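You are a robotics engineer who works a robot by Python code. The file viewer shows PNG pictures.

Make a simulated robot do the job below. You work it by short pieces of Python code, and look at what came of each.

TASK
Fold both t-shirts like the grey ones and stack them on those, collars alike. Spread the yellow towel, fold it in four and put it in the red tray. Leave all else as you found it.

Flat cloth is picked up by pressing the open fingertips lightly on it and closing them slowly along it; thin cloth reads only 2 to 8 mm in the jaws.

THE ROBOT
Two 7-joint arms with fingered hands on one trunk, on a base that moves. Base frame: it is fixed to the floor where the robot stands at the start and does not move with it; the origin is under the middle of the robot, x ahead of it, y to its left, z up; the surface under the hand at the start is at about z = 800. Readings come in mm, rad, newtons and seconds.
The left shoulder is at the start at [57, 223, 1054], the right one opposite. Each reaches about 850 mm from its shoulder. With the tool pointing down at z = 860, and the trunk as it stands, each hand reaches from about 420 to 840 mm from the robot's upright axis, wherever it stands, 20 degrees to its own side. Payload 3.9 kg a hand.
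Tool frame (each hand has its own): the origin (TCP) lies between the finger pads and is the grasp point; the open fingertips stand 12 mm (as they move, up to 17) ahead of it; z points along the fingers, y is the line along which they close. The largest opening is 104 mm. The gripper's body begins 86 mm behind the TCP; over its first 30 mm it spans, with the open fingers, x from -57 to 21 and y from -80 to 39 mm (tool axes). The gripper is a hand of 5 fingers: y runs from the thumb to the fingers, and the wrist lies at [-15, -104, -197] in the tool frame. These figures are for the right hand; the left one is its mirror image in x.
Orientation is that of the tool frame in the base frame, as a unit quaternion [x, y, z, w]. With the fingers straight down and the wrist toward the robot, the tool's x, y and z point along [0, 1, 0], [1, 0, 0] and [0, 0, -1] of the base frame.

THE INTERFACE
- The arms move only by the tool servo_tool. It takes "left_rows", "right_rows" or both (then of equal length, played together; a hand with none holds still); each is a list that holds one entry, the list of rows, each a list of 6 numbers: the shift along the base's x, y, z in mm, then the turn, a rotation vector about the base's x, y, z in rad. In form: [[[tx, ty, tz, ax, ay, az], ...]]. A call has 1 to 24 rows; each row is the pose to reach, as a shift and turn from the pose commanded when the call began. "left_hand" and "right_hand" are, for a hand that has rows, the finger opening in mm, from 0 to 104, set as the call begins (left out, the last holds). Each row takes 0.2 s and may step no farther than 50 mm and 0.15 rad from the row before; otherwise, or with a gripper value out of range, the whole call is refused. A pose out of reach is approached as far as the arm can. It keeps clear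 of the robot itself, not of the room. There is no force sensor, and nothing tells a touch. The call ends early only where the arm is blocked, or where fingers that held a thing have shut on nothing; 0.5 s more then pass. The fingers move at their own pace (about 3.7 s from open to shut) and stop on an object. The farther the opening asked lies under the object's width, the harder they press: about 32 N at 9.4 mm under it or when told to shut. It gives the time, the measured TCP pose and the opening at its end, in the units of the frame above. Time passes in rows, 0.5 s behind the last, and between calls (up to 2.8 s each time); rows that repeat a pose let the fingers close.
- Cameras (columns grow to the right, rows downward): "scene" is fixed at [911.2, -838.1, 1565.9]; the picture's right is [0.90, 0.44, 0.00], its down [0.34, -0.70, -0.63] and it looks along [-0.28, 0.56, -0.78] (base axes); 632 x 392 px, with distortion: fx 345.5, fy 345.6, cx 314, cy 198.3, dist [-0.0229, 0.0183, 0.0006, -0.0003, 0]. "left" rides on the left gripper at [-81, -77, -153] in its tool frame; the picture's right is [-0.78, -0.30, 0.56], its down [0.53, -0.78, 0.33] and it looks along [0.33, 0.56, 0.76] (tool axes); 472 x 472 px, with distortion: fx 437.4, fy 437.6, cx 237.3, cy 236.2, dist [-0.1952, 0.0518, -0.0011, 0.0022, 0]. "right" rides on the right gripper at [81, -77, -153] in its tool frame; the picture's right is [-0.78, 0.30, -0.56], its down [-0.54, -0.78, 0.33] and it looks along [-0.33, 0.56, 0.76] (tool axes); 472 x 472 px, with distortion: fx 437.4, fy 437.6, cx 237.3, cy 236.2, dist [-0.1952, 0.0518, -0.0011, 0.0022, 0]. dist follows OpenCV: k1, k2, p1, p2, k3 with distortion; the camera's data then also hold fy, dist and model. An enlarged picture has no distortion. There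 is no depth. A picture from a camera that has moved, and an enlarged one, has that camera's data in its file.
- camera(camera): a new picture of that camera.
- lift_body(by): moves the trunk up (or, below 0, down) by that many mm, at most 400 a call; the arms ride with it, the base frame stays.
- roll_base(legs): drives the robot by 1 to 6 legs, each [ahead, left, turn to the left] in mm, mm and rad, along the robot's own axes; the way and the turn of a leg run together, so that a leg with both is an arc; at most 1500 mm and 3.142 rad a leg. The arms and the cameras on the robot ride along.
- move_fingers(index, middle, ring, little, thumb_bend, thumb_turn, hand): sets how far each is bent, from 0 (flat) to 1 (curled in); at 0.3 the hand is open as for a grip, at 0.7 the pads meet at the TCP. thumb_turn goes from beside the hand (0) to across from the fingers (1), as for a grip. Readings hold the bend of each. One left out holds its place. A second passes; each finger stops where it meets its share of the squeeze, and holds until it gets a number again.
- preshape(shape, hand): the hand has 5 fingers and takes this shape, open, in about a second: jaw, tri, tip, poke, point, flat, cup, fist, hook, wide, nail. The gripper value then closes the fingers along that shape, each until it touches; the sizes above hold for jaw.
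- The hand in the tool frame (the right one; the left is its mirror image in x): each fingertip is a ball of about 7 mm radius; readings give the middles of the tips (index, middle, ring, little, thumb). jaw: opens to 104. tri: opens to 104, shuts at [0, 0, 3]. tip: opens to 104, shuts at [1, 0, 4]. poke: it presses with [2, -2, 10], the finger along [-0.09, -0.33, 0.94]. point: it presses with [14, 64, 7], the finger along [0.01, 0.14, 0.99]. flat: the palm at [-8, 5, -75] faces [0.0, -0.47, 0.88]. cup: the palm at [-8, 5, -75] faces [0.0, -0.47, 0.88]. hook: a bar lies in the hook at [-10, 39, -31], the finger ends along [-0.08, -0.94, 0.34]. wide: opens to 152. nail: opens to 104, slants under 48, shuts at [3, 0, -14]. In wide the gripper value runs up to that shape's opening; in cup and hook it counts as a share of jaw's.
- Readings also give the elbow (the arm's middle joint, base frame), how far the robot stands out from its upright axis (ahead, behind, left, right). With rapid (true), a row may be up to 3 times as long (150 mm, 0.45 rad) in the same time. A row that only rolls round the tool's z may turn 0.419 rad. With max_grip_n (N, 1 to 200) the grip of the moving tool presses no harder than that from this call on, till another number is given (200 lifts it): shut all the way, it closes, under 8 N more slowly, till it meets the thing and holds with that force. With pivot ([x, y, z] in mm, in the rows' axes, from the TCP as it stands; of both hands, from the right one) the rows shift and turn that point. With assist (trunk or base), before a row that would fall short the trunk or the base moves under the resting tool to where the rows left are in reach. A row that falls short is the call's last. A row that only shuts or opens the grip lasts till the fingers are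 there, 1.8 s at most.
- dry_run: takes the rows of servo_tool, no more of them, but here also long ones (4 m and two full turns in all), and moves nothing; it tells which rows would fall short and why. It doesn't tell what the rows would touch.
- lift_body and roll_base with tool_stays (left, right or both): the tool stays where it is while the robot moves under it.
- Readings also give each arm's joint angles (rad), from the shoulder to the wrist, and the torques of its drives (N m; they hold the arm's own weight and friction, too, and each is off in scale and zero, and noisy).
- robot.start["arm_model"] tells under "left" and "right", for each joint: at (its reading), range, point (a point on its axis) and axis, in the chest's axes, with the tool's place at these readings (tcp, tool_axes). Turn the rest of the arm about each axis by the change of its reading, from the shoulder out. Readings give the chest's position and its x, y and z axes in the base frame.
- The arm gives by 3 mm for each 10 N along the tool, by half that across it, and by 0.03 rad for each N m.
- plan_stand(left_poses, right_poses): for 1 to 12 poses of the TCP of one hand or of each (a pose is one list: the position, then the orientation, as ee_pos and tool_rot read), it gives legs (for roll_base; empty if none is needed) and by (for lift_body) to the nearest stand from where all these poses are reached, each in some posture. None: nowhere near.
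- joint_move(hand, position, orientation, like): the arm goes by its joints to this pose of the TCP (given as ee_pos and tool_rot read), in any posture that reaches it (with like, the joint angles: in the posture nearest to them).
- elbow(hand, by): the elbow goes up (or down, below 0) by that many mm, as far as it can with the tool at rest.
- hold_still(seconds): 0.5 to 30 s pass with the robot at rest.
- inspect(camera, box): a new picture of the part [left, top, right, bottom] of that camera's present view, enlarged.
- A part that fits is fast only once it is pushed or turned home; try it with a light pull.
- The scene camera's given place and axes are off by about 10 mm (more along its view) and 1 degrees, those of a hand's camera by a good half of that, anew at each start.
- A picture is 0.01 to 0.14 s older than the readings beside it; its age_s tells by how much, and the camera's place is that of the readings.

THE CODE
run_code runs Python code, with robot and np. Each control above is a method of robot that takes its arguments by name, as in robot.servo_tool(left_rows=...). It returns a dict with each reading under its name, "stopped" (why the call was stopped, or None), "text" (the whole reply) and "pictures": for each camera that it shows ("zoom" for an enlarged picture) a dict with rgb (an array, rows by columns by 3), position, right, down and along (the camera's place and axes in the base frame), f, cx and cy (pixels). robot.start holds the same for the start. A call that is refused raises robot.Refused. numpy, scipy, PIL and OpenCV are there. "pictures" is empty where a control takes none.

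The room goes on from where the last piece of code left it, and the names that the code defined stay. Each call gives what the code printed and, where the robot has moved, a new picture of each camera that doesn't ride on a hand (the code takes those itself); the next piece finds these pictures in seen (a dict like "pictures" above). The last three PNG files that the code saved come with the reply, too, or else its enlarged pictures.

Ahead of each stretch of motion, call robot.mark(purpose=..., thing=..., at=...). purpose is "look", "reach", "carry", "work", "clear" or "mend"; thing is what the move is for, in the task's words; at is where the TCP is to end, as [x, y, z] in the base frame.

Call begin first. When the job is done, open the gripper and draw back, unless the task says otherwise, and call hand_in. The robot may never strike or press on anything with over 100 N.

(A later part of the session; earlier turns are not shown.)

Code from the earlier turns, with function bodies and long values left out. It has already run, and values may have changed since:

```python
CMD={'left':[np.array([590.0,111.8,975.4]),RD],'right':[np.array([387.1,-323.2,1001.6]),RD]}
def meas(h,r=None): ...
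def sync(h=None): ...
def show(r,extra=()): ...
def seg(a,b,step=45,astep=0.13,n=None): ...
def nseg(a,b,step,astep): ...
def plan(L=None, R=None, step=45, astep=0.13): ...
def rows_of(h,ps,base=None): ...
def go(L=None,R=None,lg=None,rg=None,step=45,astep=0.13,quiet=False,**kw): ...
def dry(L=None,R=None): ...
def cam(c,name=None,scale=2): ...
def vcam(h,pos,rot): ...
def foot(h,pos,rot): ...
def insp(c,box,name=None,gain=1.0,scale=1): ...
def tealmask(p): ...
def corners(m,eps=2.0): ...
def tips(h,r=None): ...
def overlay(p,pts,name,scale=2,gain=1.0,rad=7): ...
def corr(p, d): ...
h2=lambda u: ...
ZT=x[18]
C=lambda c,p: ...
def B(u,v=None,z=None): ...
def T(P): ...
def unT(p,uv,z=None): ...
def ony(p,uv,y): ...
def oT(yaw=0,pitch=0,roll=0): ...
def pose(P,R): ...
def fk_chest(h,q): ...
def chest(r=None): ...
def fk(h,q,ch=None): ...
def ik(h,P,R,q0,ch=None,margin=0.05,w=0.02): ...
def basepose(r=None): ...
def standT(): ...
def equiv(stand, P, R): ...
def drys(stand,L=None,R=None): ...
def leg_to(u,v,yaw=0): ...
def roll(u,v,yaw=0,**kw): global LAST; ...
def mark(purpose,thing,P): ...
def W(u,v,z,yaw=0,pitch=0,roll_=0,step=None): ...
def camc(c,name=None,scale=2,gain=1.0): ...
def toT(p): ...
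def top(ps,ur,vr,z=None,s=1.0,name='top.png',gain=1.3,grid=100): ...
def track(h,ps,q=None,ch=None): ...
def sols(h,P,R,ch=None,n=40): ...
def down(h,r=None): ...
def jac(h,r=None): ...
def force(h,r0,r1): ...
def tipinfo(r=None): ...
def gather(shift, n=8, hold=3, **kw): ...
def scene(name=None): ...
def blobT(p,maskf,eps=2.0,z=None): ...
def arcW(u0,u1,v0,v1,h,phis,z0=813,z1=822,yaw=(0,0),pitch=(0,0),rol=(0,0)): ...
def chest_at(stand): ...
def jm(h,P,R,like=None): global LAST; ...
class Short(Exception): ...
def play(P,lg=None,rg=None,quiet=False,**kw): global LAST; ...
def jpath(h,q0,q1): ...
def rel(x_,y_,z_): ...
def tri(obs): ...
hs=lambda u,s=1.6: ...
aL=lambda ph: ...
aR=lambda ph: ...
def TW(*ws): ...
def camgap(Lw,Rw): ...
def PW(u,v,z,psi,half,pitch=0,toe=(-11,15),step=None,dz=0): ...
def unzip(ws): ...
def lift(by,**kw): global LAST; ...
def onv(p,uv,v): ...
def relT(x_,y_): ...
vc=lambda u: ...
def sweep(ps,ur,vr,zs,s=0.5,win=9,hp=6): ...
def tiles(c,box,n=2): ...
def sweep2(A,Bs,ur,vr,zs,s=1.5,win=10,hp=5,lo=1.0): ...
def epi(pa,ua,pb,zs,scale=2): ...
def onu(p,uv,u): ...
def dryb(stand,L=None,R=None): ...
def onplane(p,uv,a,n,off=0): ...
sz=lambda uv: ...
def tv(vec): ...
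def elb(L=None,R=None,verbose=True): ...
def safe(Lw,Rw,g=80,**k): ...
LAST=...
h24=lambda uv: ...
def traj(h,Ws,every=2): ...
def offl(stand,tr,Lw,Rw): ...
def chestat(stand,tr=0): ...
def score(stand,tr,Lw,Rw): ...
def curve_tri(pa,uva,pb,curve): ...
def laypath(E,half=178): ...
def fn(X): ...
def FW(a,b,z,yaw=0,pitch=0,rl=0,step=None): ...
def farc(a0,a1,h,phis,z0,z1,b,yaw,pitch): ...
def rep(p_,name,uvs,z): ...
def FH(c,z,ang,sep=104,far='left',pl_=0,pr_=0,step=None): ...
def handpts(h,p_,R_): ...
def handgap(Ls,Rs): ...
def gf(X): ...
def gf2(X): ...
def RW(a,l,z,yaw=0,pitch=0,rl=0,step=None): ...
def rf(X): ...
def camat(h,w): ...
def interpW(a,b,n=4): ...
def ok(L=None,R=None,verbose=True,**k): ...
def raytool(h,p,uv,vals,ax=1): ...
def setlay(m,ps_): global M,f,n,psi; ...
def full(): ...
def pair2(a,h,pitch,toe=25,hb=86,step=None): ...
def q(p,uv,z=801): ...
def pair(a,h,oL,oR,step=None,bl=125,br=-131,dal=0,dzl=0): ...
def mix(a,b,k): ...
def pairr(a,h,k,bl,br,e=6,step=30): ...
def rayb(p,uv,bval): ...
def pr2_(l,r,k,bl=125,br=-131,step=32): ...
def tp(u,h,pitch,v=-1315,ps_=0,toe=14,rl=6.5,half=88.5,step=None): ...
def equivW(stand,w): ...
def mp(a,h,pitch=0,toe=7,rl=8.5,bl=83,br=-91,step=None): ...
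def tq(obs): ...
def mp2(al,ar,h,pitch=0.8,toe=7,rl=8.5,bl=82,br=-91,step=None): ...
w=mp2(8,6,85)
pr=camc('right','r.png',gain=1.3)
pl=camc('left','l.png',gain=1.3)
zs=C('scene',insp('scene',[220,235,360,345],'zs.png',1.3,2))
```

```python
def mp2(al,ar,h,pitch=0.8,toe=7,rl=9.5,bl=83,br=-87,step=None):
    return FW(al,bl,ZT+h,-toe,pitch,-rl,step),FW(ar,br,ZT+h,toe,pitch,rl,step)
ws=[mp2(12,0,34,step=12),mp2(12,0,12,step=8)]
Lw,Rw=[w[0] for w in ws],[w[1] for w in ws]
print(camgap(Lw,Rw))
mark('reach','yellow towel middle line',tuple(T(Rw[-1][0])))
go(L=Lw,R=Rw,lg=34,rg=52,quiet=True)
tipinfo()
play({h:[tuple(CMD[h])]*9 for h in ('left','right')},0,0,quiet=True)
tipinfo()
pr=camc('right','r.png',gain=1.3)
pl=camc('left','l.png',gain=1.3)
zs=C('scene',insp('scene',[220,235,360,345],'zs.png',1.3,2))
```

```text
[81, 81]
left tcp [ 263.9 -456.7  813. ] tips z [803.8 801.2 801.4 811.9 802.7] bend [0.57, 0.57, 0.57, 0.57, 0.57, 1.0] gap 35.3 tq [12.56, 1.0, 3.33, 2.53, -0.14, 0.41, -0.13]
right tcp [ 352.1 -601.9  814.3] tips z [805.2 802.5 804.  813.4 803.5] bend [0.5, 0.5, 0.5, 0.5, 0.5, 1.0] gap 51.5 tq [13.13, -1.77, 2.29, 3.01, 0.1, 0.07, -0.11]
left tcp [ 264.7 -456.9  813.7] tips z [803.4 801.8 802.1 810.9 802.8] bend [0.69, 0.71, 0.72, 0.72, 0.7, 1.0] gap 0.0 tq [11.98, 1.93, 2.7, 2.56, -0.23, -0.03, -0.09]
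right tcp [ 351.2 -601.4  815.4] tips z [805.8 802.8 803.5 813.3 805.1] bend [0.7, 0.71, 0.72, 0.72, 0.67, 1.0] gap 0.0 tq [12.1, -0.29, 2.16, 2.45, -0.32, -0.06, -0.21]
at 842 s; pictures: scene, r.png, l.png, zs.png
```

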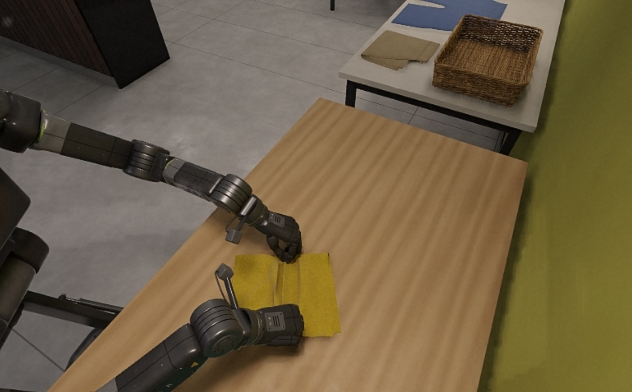

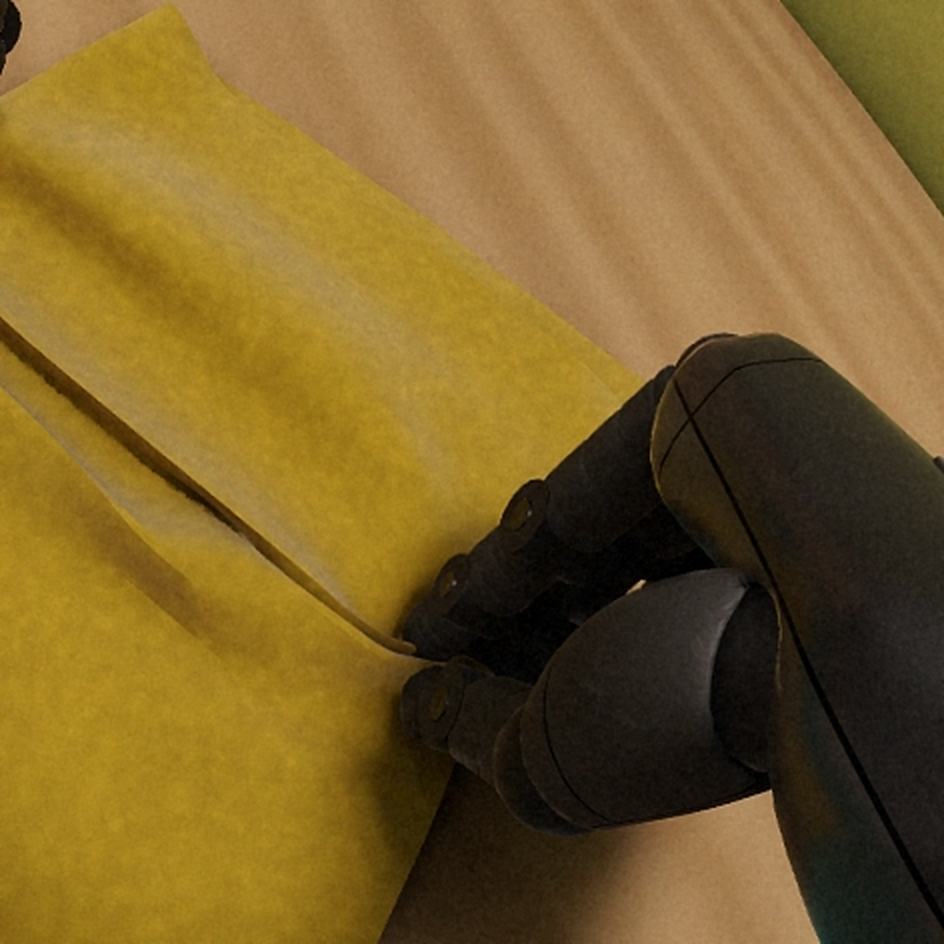

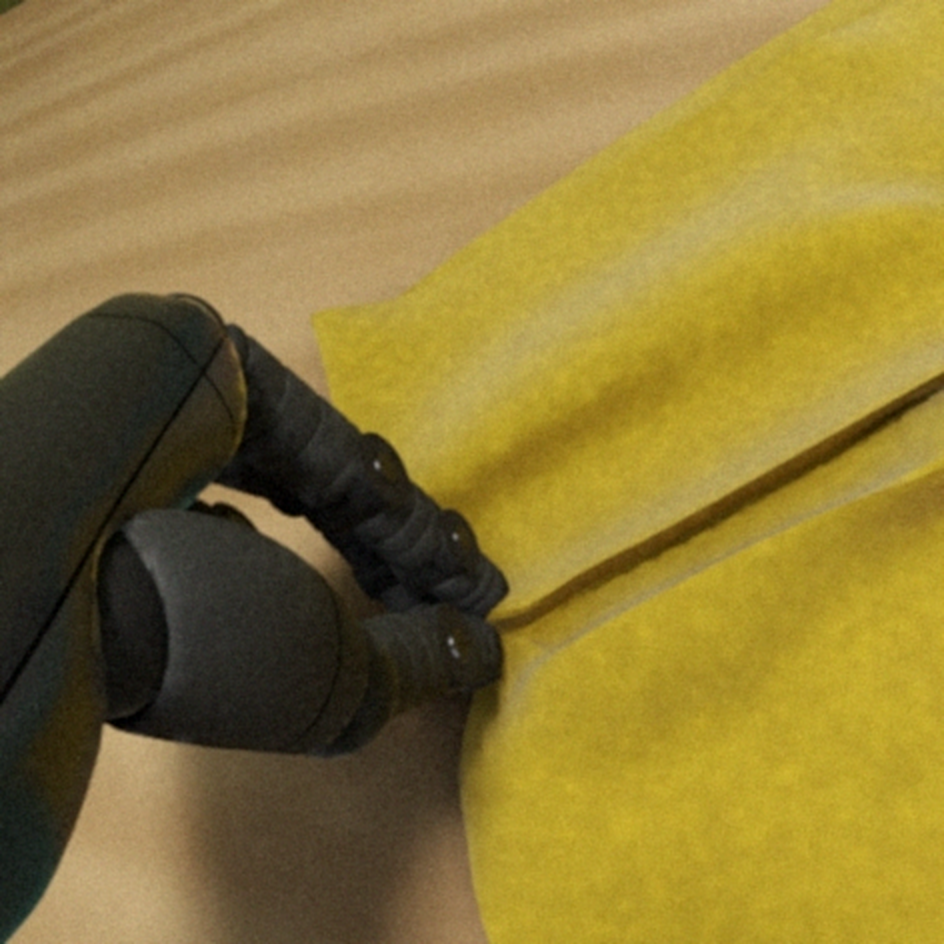

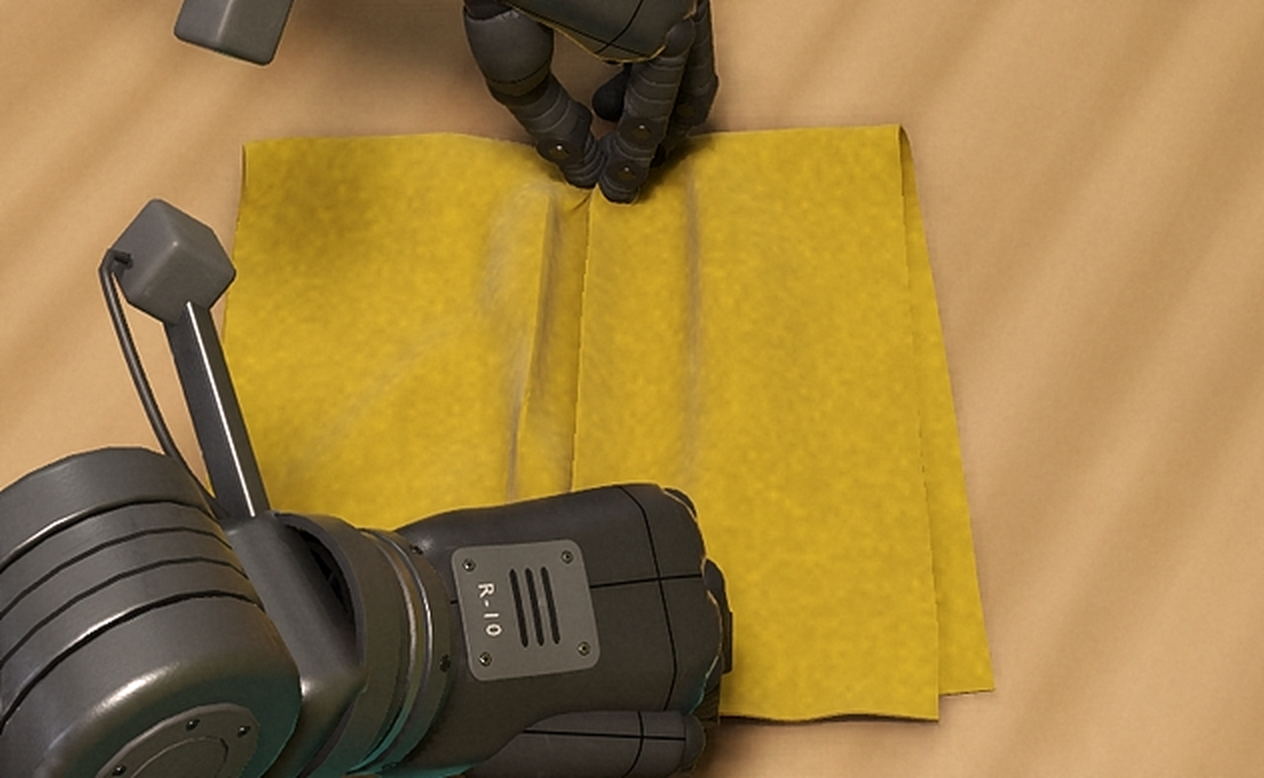

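```python
print('B',q(zs,(938,719),804),'C',q(zs,(993,689)),'cr near',q(zs,(245,146),808),'cr far',q(zs,(902,125),808),'near edge',q(zs,(224,330),804))
w=mp2(9,-2,42)
mark('work','yellow towel middle line',tuple(T(w[1][0])))
go(L=[w[0]],R=[w[1]],step=8,quiet=True)
tipinfo()
pr=camc('right','r.png',gain=1.3)
pl=camc('left','l.png',gain=1.3)
zs=C('scene',insp('scene',[220,235,360,345],'zs.png',1.3,2))
```

```text
B [ 103.1 -119.8] C [ 121.8 -111.9] cr near [-114.9  108.7] cr far [121.9  88. ] near edge [-120.8   38.9]
left tcp [ 261.1 -458.3  839.7] tips z [828.7 827.9 828.2 837.1 828.8] bend [0.69, 0.71, 0.72, 0.72, 0.7, 1.0] gap 0.0 tq [15.64, 1.85, 4.74, 3.67, -0.62, 0.69, -0.09]
right tcp [ 350.1 -603.3  841. ] tips z [831.  829.6 829.2 839.  830.6] bend [0.7, 0.71, 0.72, 0.72, 0.68, 1.0] gap 0.0 tq [15.31, -0.32, 4.07, 4.15, -0.28, 0.52, -0.17]
at 843 s; pictures: scene, r.png, l.png, zs.png
```

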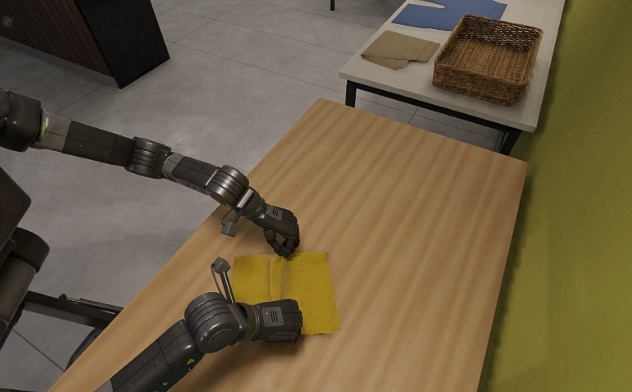

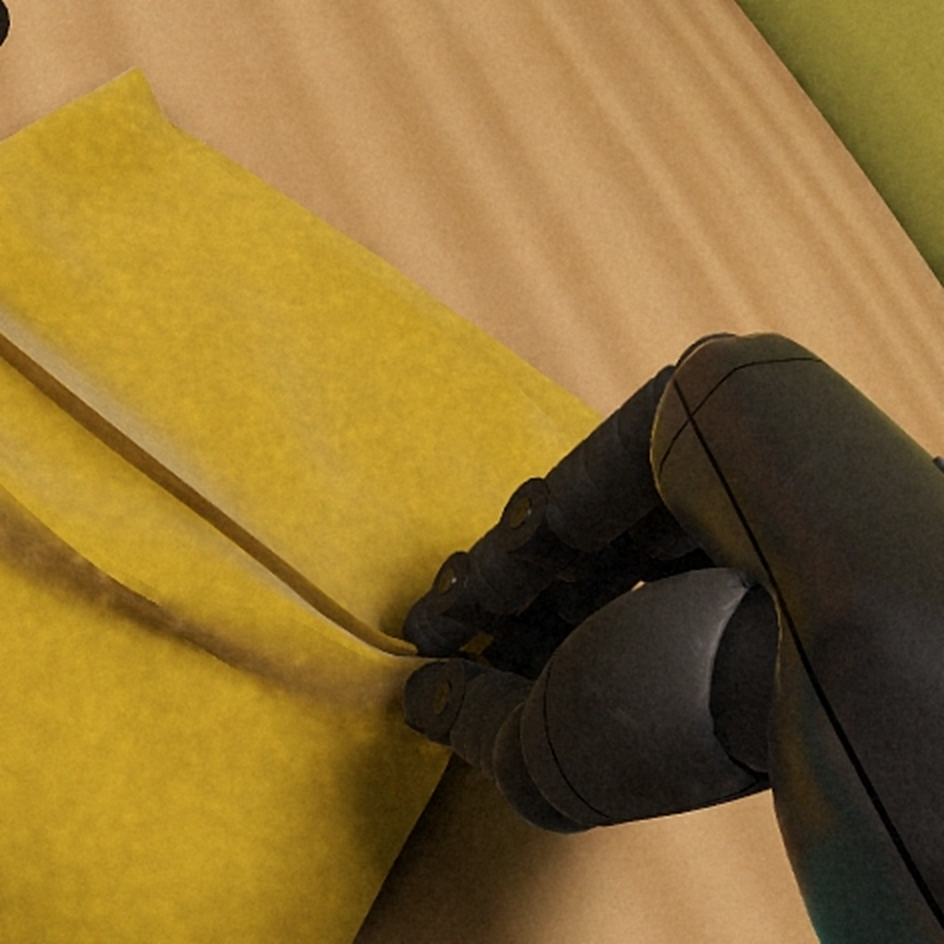

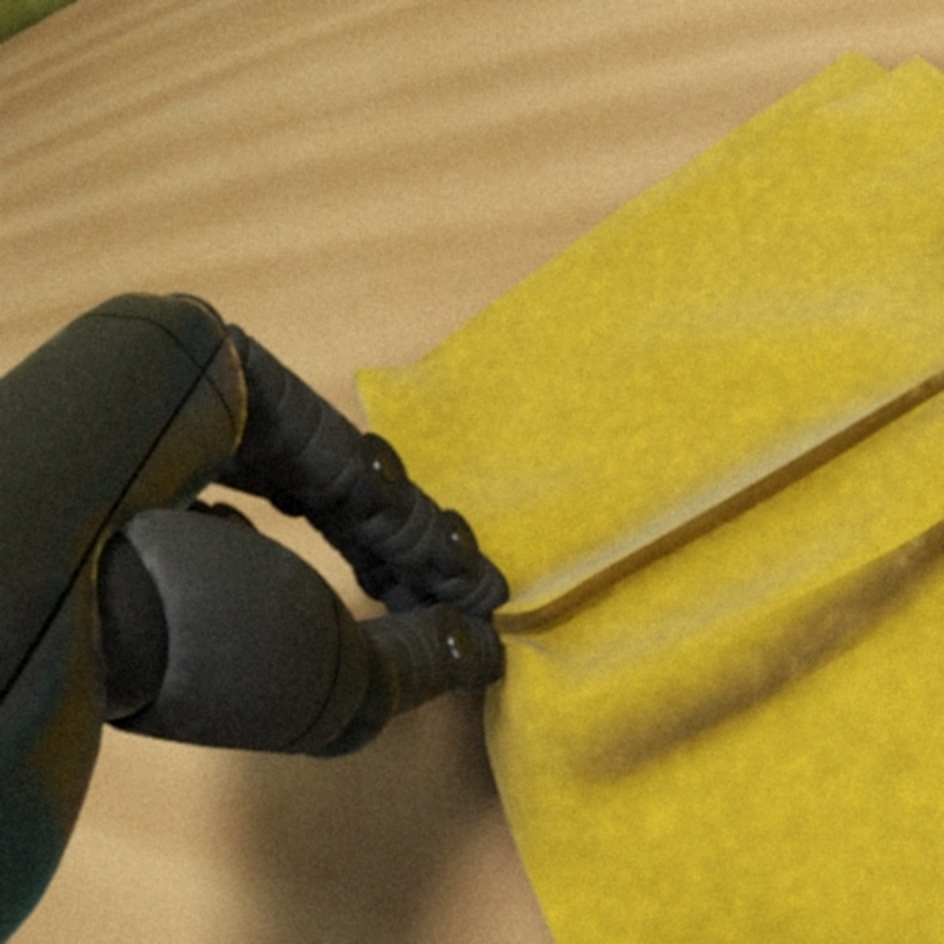

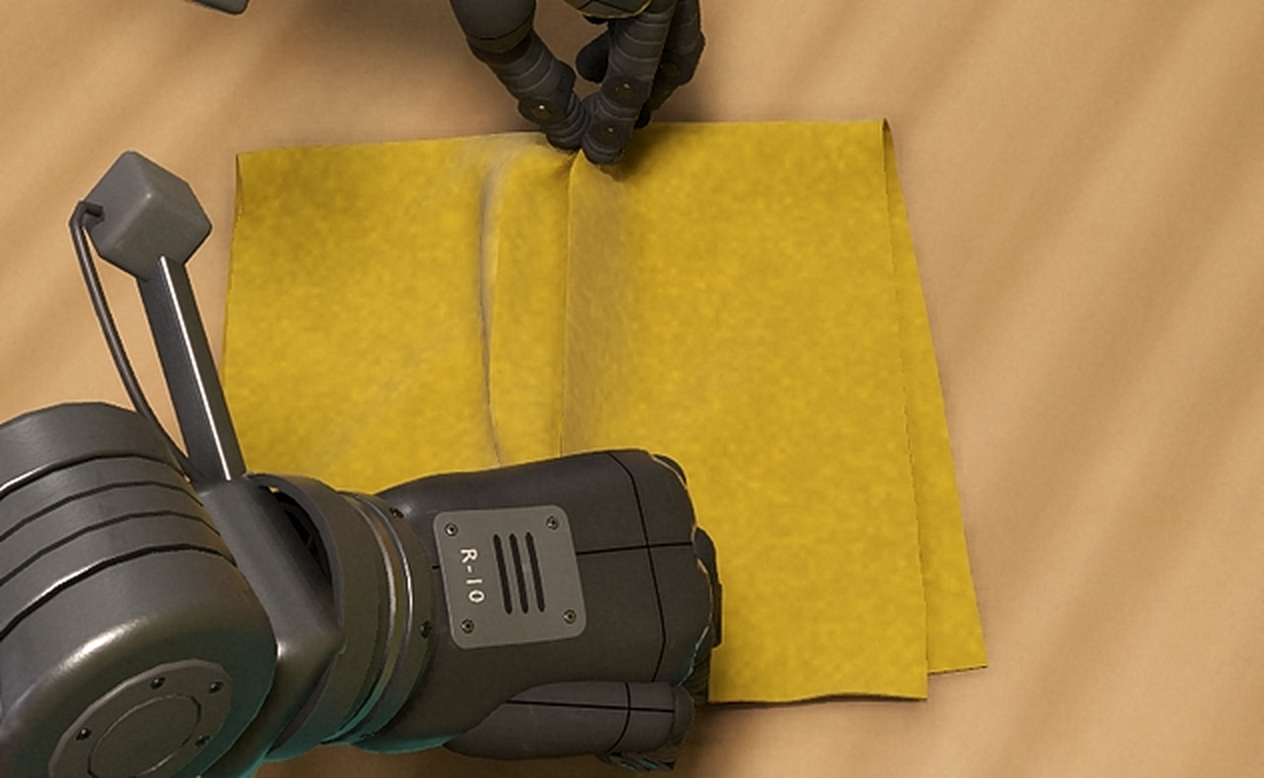

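```python
def outl(zs,pts):
    print({k:q(zs,v[:2],v[2]).tolist() for k,v in pts.items()})
outl(zs,{'B':(927,697,804),'C':(987,666,801),'crn':(237,155,808),'crf':(886,118,808),'near':(223,370,804)})
w=mp2(7,-3,70)
go(L=[w[0]],R=[w[1]],step=10,quiet=True)
pr=camc('right','r.png',gain=1.3)
pl=camc('left','l.png',gain=1.3)
zs=C('scene',insp('scene',[220,235,360,345],'zs.png',1.3,2))
```

```text
{'B': [100.8, -112.8], 'C': [121.1, -104.7], 'crn': [-117.6, 105.3], 'crf': [116.5, 91.6], 'near': [-120.7, 24.0]}
at 844 s; pictures: scene, r.png, l.png, zs.png
```

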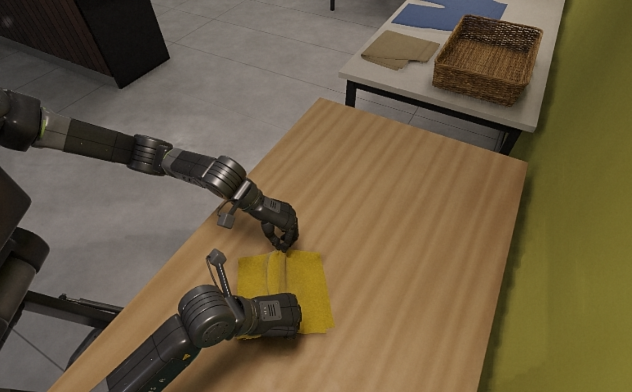

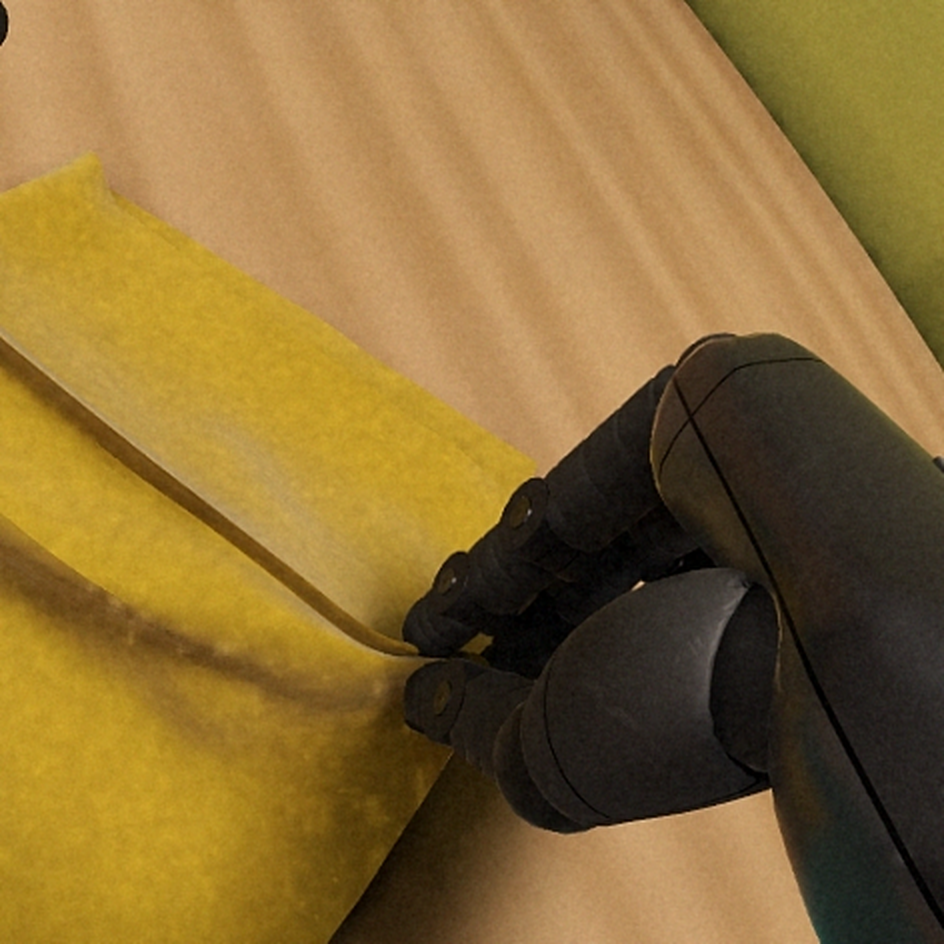

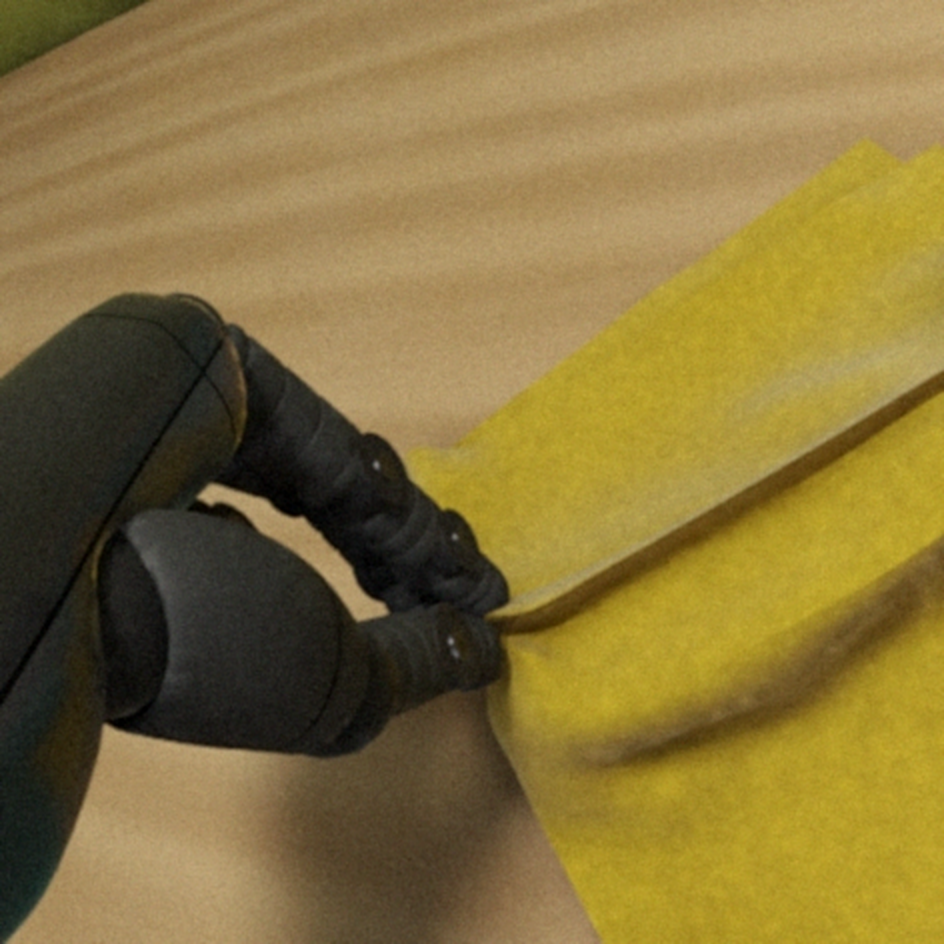

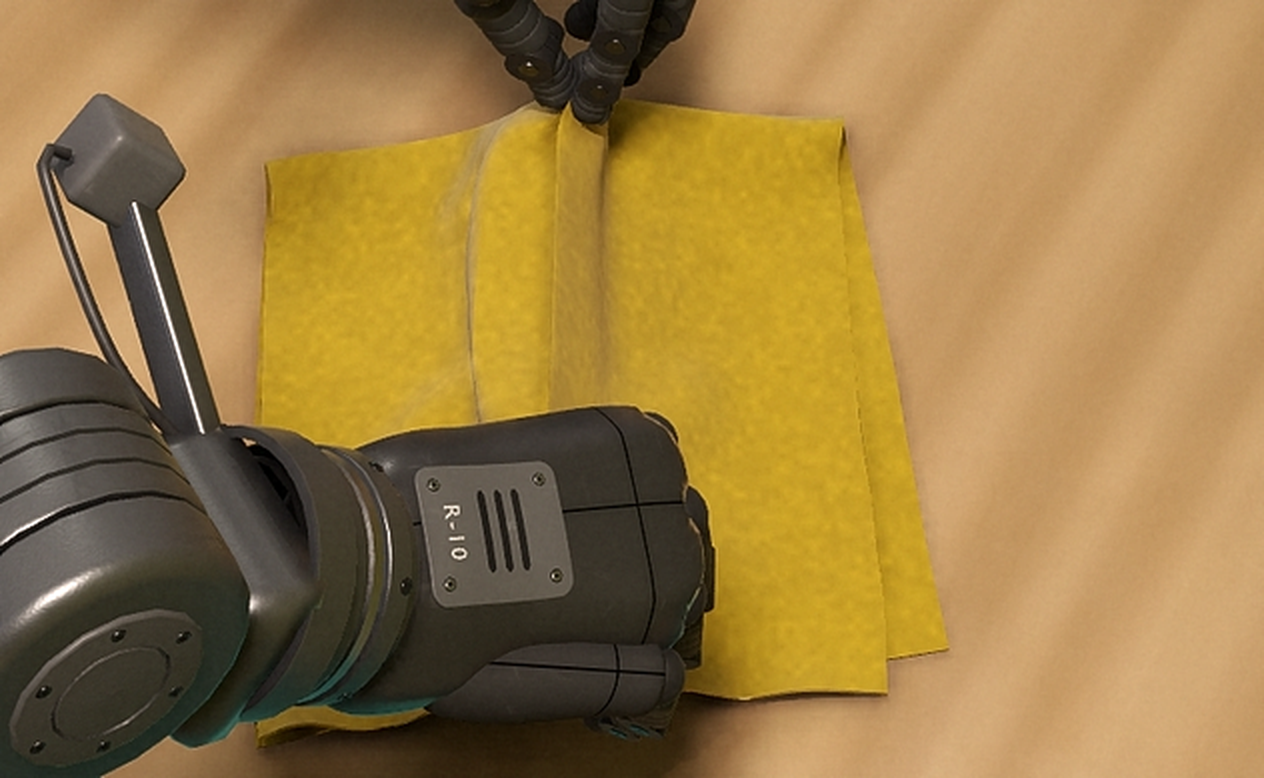

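```python
outl(zs,{'B':(887,692,804),'C':(948,650,801),'crn':(266,162,808),'crf':(842,119,808),'near':(258,400,804),'A':(258,738,806),'D':(259,748,802)})
zd=C('scene',insp('scene',[215,310,315,360],'zd.png',1.8,2))
print([np.round(np.r_[fn(T(CMD[h][0])),CMD[h][0][2]-ZT],0) for h in ('left','right')])
```

```text
{'B': [88.6, -109.8], 'C': [109.8, -98.3], 'crn': [-107.2, 101.1], 'crf': [100.6, 93.2], 'near': [-108.5, 11.6], 'A': [-105.4, -100.9], 'D': [-105.8, -102.6]}
[array([ 7., 83., 70.]), array([ -3., -87.,  70.])]
at 844 s; pictures: zd.png
```

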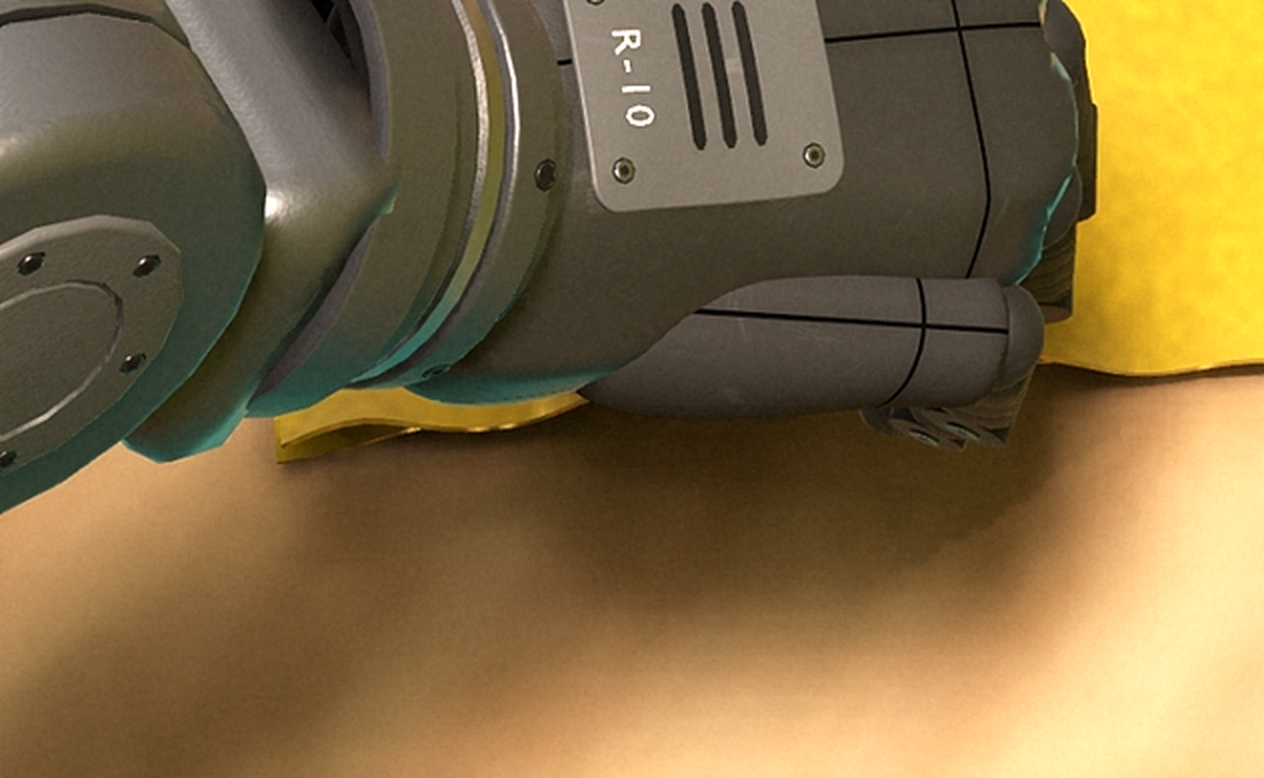

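```python
ws=[mp2(4,-2,120,4,step=14),mp2(2,-2,185,10,step=14)]
Lw,Rw=[w[0] for w in ws],[w[1] for w in ws]
if safe(Lw,Rw,g=70):
    mark('work','yellow towel',tuple(T(Rw[-1][0])))
    go(L=Lw,R=Rw,quiet=True)
    pr=camc('right','r.png',gain=1.3)
    pl=camc('left','l.png',gain=1.3)
    zs=C('scene',insp('scene',[200,215,360,365],'zs.png',1.4,2))
```

```text
at 848 s; pictures: scene, r.png, l.png, zs.png
```

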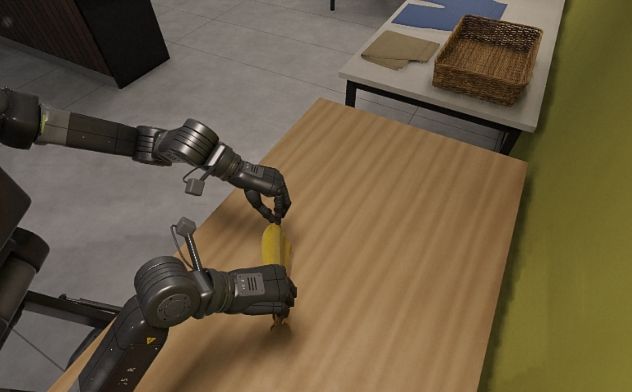

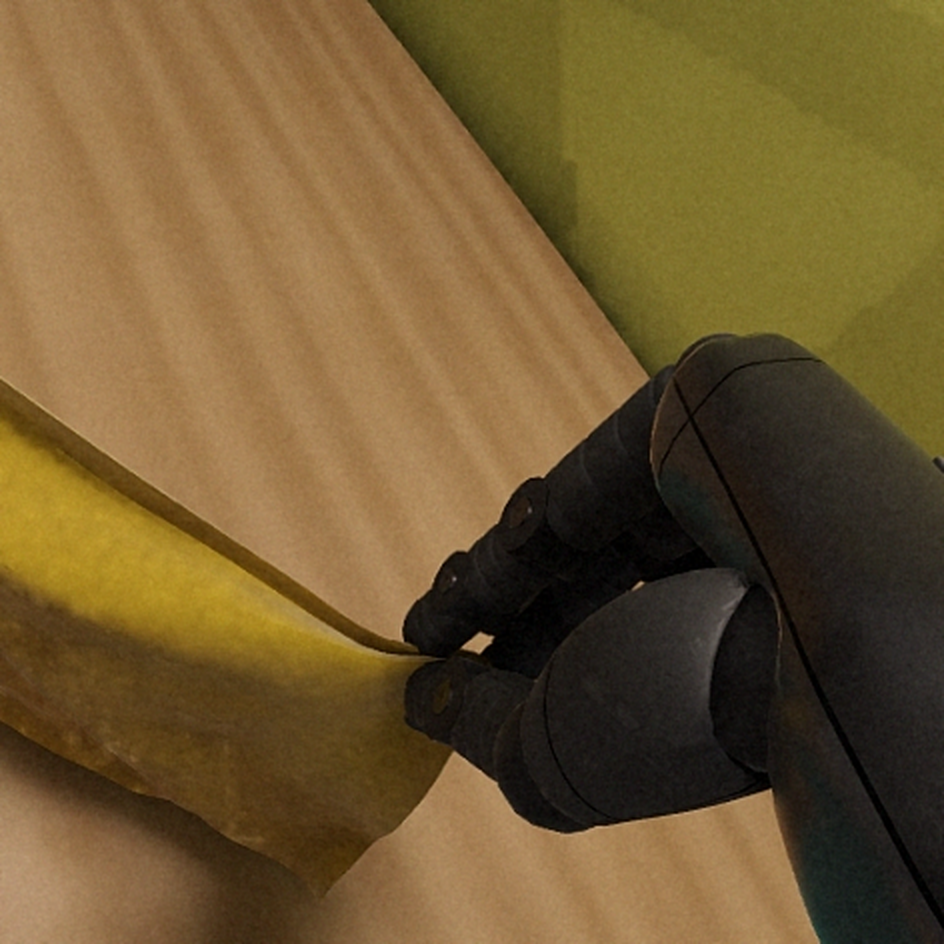

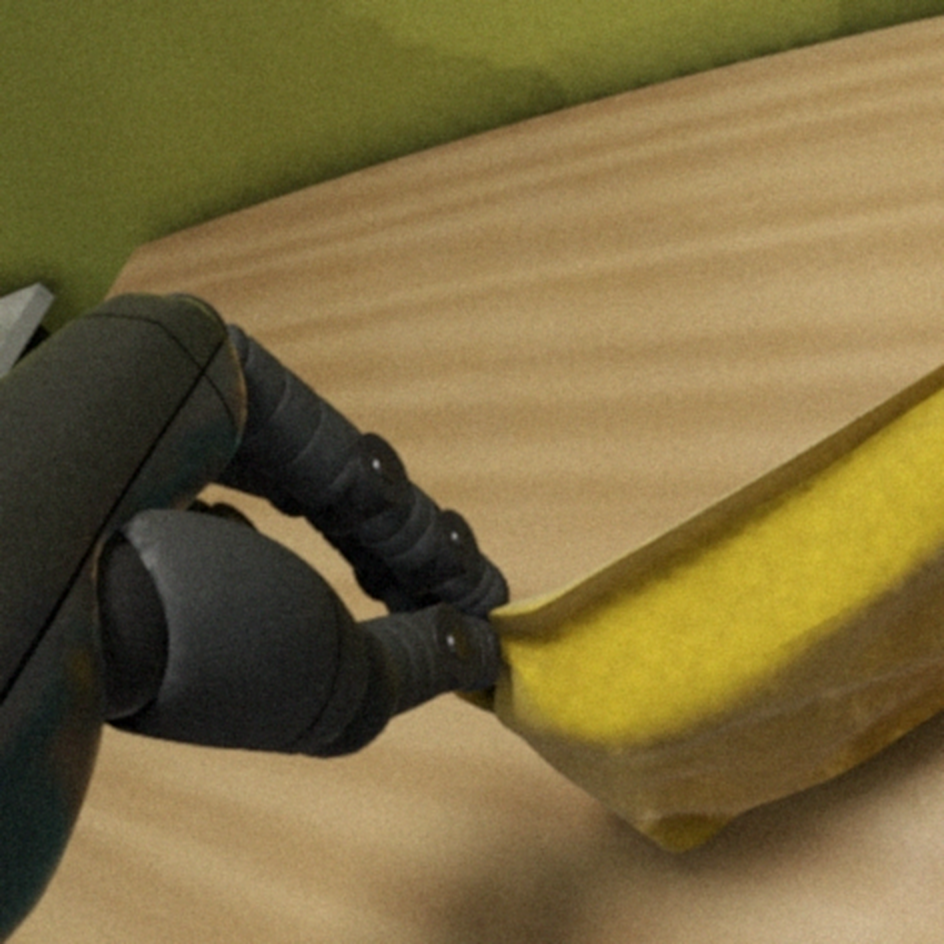

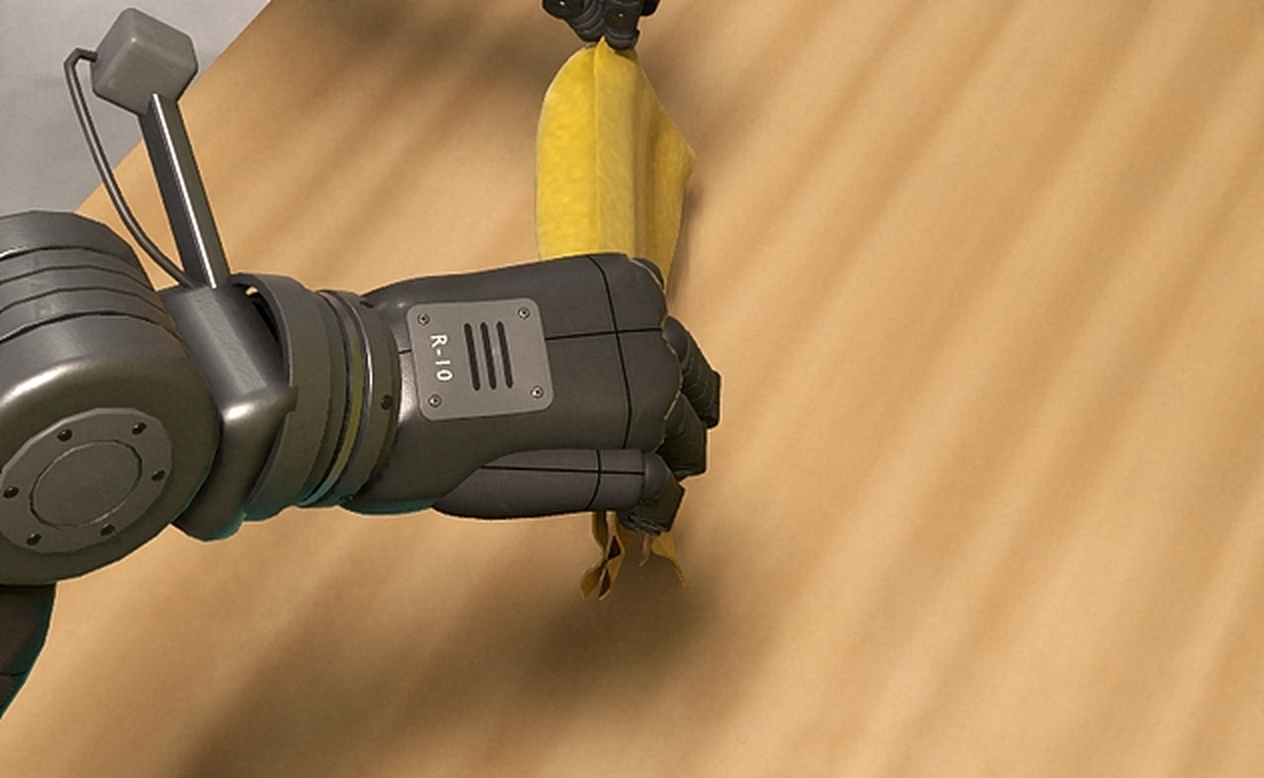

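```python
zd=C('scene',insp('scene',[255,300,310,345],'zd.png',2.0,2))
print('A',tq([(zs,(583,597)),(pr,(323,895))]),tq([(zs,(601,600)),(pr,(323,895))]))
print('near hem mid',[ (z,q(pr,(160,798),z).tolist()) for z in (830,845,860)])
print('near hem L',[ (z,q(pl,(678,853),z).tolist(),q(pl,(830,778),z).tolist()) for z in (830,845,860)])
print('far cr',[ (z,q(zs,(695,155),z).tolist()) for z in (830,850,870)])
print('corners',[ (z,[q(zs,uv,z).tolist() for uv in [(583,597),(601,600),(642,566),(686,587)]]) for z in (830,850,870)])
```

```text
A (array([ -26.6, -109.1,   62.3]), [0.8, 0.8]) (array([ -22.2, -109.8,   54.4]), [1.6, 1.6])
near hem mid [(830, [-14.6, -50.0]), (845, [-19.3, -49.6]), (860, [-24.0, -49.2])]
near hem L [(830, [-12.6, 86.5], [-15.6, 30.1]), (845, [-17.4, 84.0], [-20.2, 30.4]), (860, [-22.1, 81.5], [-24.8, 30.7])]
far cr [(830, [32.0, 108.7]), (850, [32.3, 96.1]), (870, [32.5, 83.5])]
corners [(830, [[-30.2, -98.4], [-22.9, -100.5], [-5.3, -88.6], [12.3, -99.5]]), (850, [[-28.3, -105.5], [-21.2, -107.5], [-4.1, -95.9], [13.1, -106.5]]), (870, [[-26.4, -112.6], [-19.5, -114.6], [-2.8, -103.3], [13.8, -113.6]])]
at 848 s; pictures: zd.png
```

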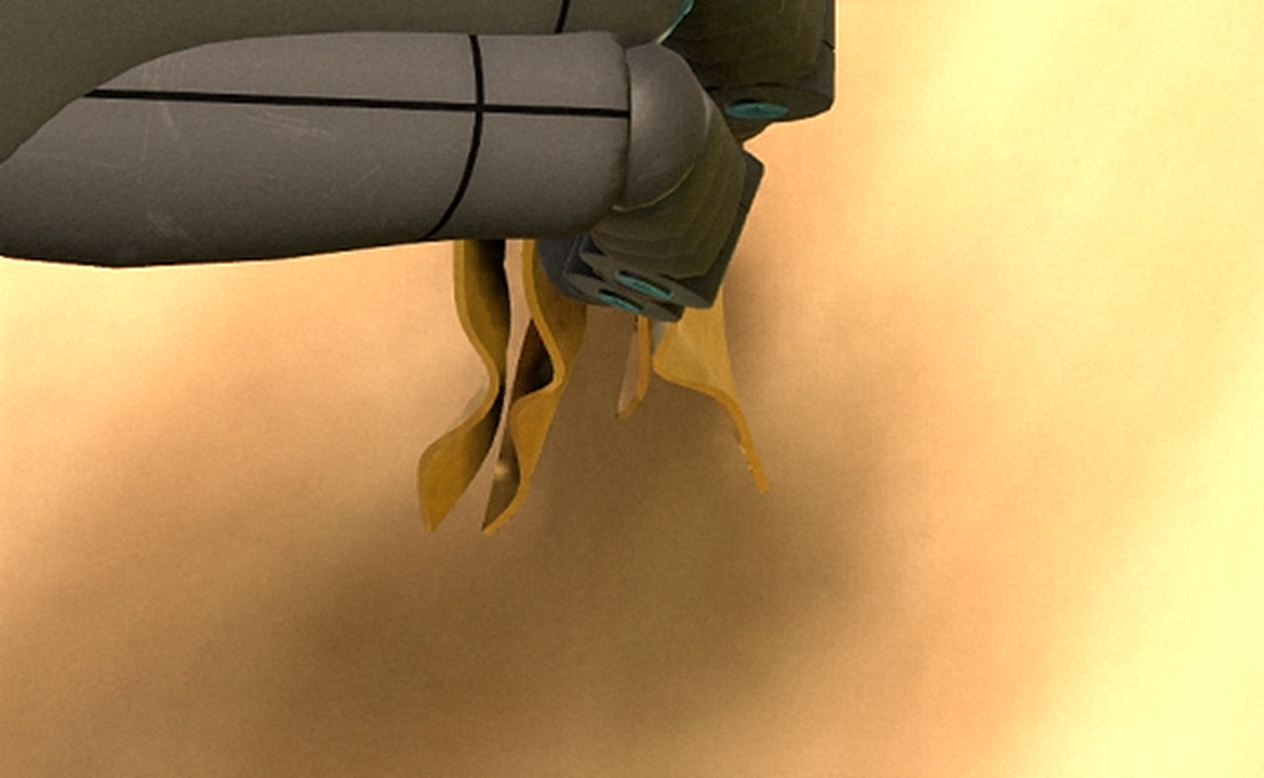

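```python
def tp(u,h,pitch,v=-1297,ps_=0,toe=7,rl=9.5,half=85.3,step=None):
    nn=np.array([-np.sin(np.radians(ps_)),np.cos(np.radians(ps_))]); c_=np.array([u,v])
    return W(*(c_+half*nn),803+h,ps_-toe,pitch,-rl,step),W(*(c_-half*nn),803+h,ps_+toe,pitch,rl,step)
S3=(-130,-1160,-3)
layp=[(490,245,22),(600,215,32),(668,165,38),(655,138,38),(622,124,36),(575,98,33),(530,62,28),(495,28,24),(480,34,22),(470,130,20)]
ws=[tp(*p_) for p_ in layp]
L3,R3=[w[0] for w in ws],[w[1] for w in ws]
print(camgap(L3,R3))
print([(tr,score(S3,tr,L3,R3)) for tr in (150,130,110,90)])
el,er=equivW(S3,L3[0]),equivW(S3,R3[0])
print(np.round(rf(T(el[0]))),np.round(rf(T(er[0]))),[np.round(rf(T(CMD[h][0]))) for h in ('left','right')])
print(safe([el],[er],g=70), LAST['stands out'])
print(elb([equivW(S3,w) for w in L3],[equivW(S3,w) for w in R3],verbose=False))
print(ok([equivW(S3,w) for w in L3],[equivW(S3,w) for w in R3]))
```

```text
[80, 77, 74, 74, 75, 76, 79, 80, 80, 81]
[(150, (np.float64(0.12), 985)), (130, (np.float64(0.2), 978)), (110, (np.float64(0.25), 966)), (90, (np.float64(0.28), 954))]
[ 622.  -19. 1048.] [ 631. -190. 1048.] [array([570., 116., 984.]), array([583., -53., 984.])]
True [620.0, 360.0, 420.0, 380.0]
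{'left': (941, 967, array([ 0.79,  0.11, -0.81,  1.56,  0.01, -1.21,  0.9 ])), 'right': (936, 961, array([ 0.61,  0.49, -0.4 ,  1.68,  0.53, -1.03,  0.38]))}
True
at 848 s; pictures: scene
```

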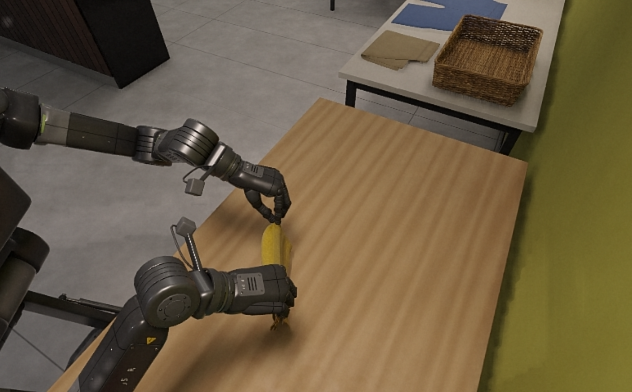

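```python
mark('carry','yellow towel',tuple(T(R3[7][0])))
go(L=[el],R=[er],step=22,quiet=True)
print(LAST['left_elbow'],LAST['right_elbow'])
rr=robot.elbow(hand='right',by=90)
LAST=rr
print(rr['stopped'],rr['left_elbow'],rr['right_elbow'],rr['right_ee_pos'],np.round(CMD['right'][0],1))
print(elb([equivW(S3,w) for w in L3],[equivW(S3,w) for w in R3],verbose=False))
zs=C('scene',insp('scene',[200,260,400,392],'zs.png',1.4,2))
```

```text
[345.0, -488.0, 1027.0] [571.0, -1062.9, 1017.0]
None [344.0, -488.0, 1027.0] [597.0, -1124.0, 1103.0] [830.4, -724.9, 1047.5] [ 829.9 -724.7 1048. ]
{'left': (941, 966, array([ 0.79,  0.11, -0.8 ,  1.56,  0.01, -1.21,  0.89])), 'right': (983, 1027, array([ 0.83,  0.73, -0.82,  1.68,  0.59, -0.86,  0.72]))}
at 853 s; pictures: scene, zs.png
```

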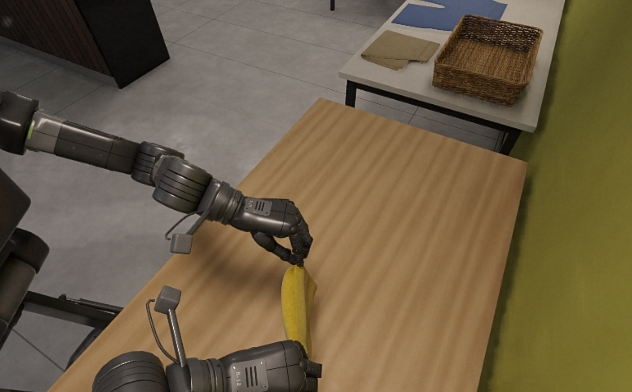

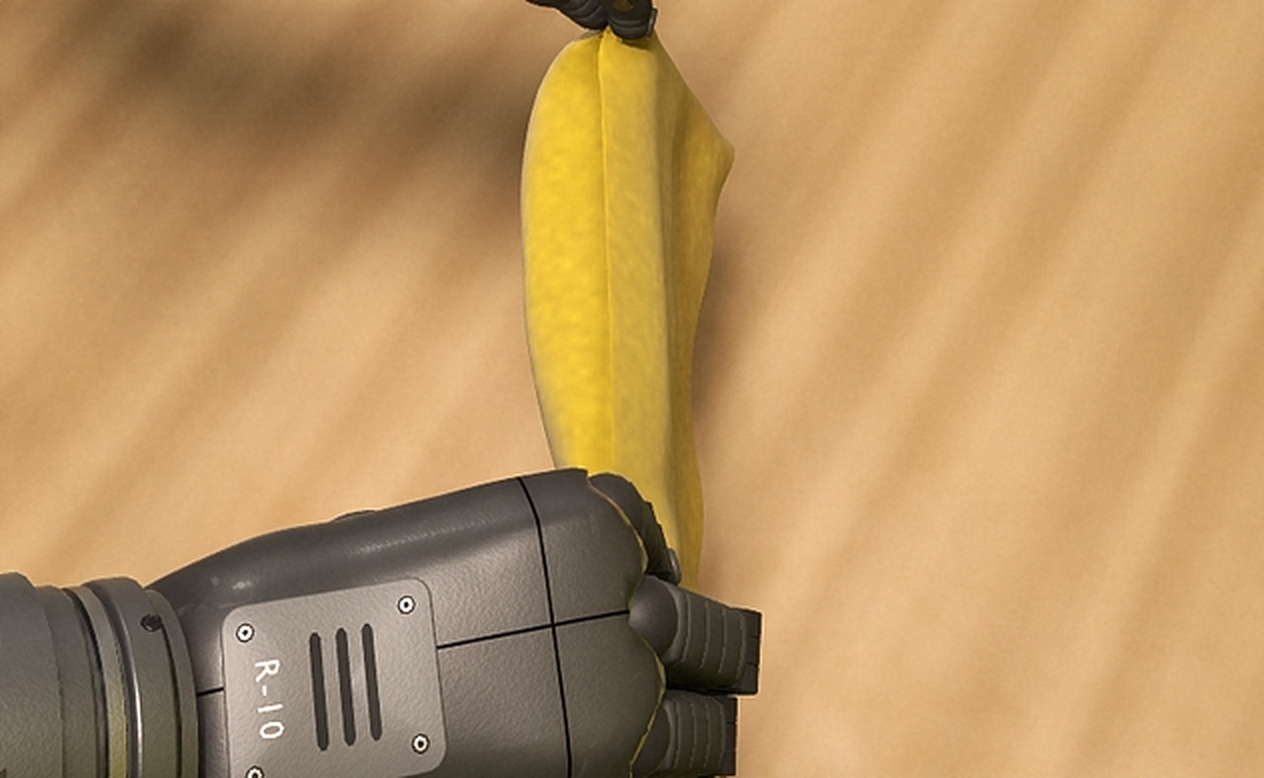

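```python
roll(-172,-1125,0)
roll(*S3)
print(standT(),[np.round(T(CMD[h][0]),0) for h in ('left','right')],np.round(T(np.array(LAST['right_elbow']))))
pr=camc('right','r.png',gain=1.4)
pl=camc('left','l.png',gain=1.4)
```

```text
t=855.3 stopped=None
 left pos [796.3, -1168.5, 1046.6] gap 0.0  elbow [490.0, -892.0, 1028.0] err [0. 0. 0.]
 right pos [794.8, -1339.1, 1047.1] gap 0.0  elbow [396.0, -1570.0, 1103.0] err [0. 0. 0.]
 base [177.1, -1112.7, -0.059] chest [156.8, -1115.1, 1194.5] trunk [-309.0, 82.0]
stand (array([ -169.6, -1124.5]), np.float64(-0.03))
t=857.0 stopped=None
 left pos [829.9, -1237.0, 1046.5] gap 0.0  elbow [537.0, -946.0, 1027.0] err [0. 0. 0.]
 right pos [819.9, -1406.4, 1047.2] gap 0.0  elbow [409.0, -1618.0, 1103.0] err [0. 0. 0.]
 base [216.6, -1152.9, -0.102] chest [194.3, -1151.2, 1194.5] trunk [-309.0, 82.0]
stand (array([ -127.8, -1162.4]), np.float64(-2.49))
(array([ -127.8, -1162.4]), np.float64(-2.49)) [array([  489., -1210.,  1046.]), array([  489., -1380.,  1047.])] [   91. -1615.  1103.]
at 858 s; pictures: scene, r.png, l.png
```

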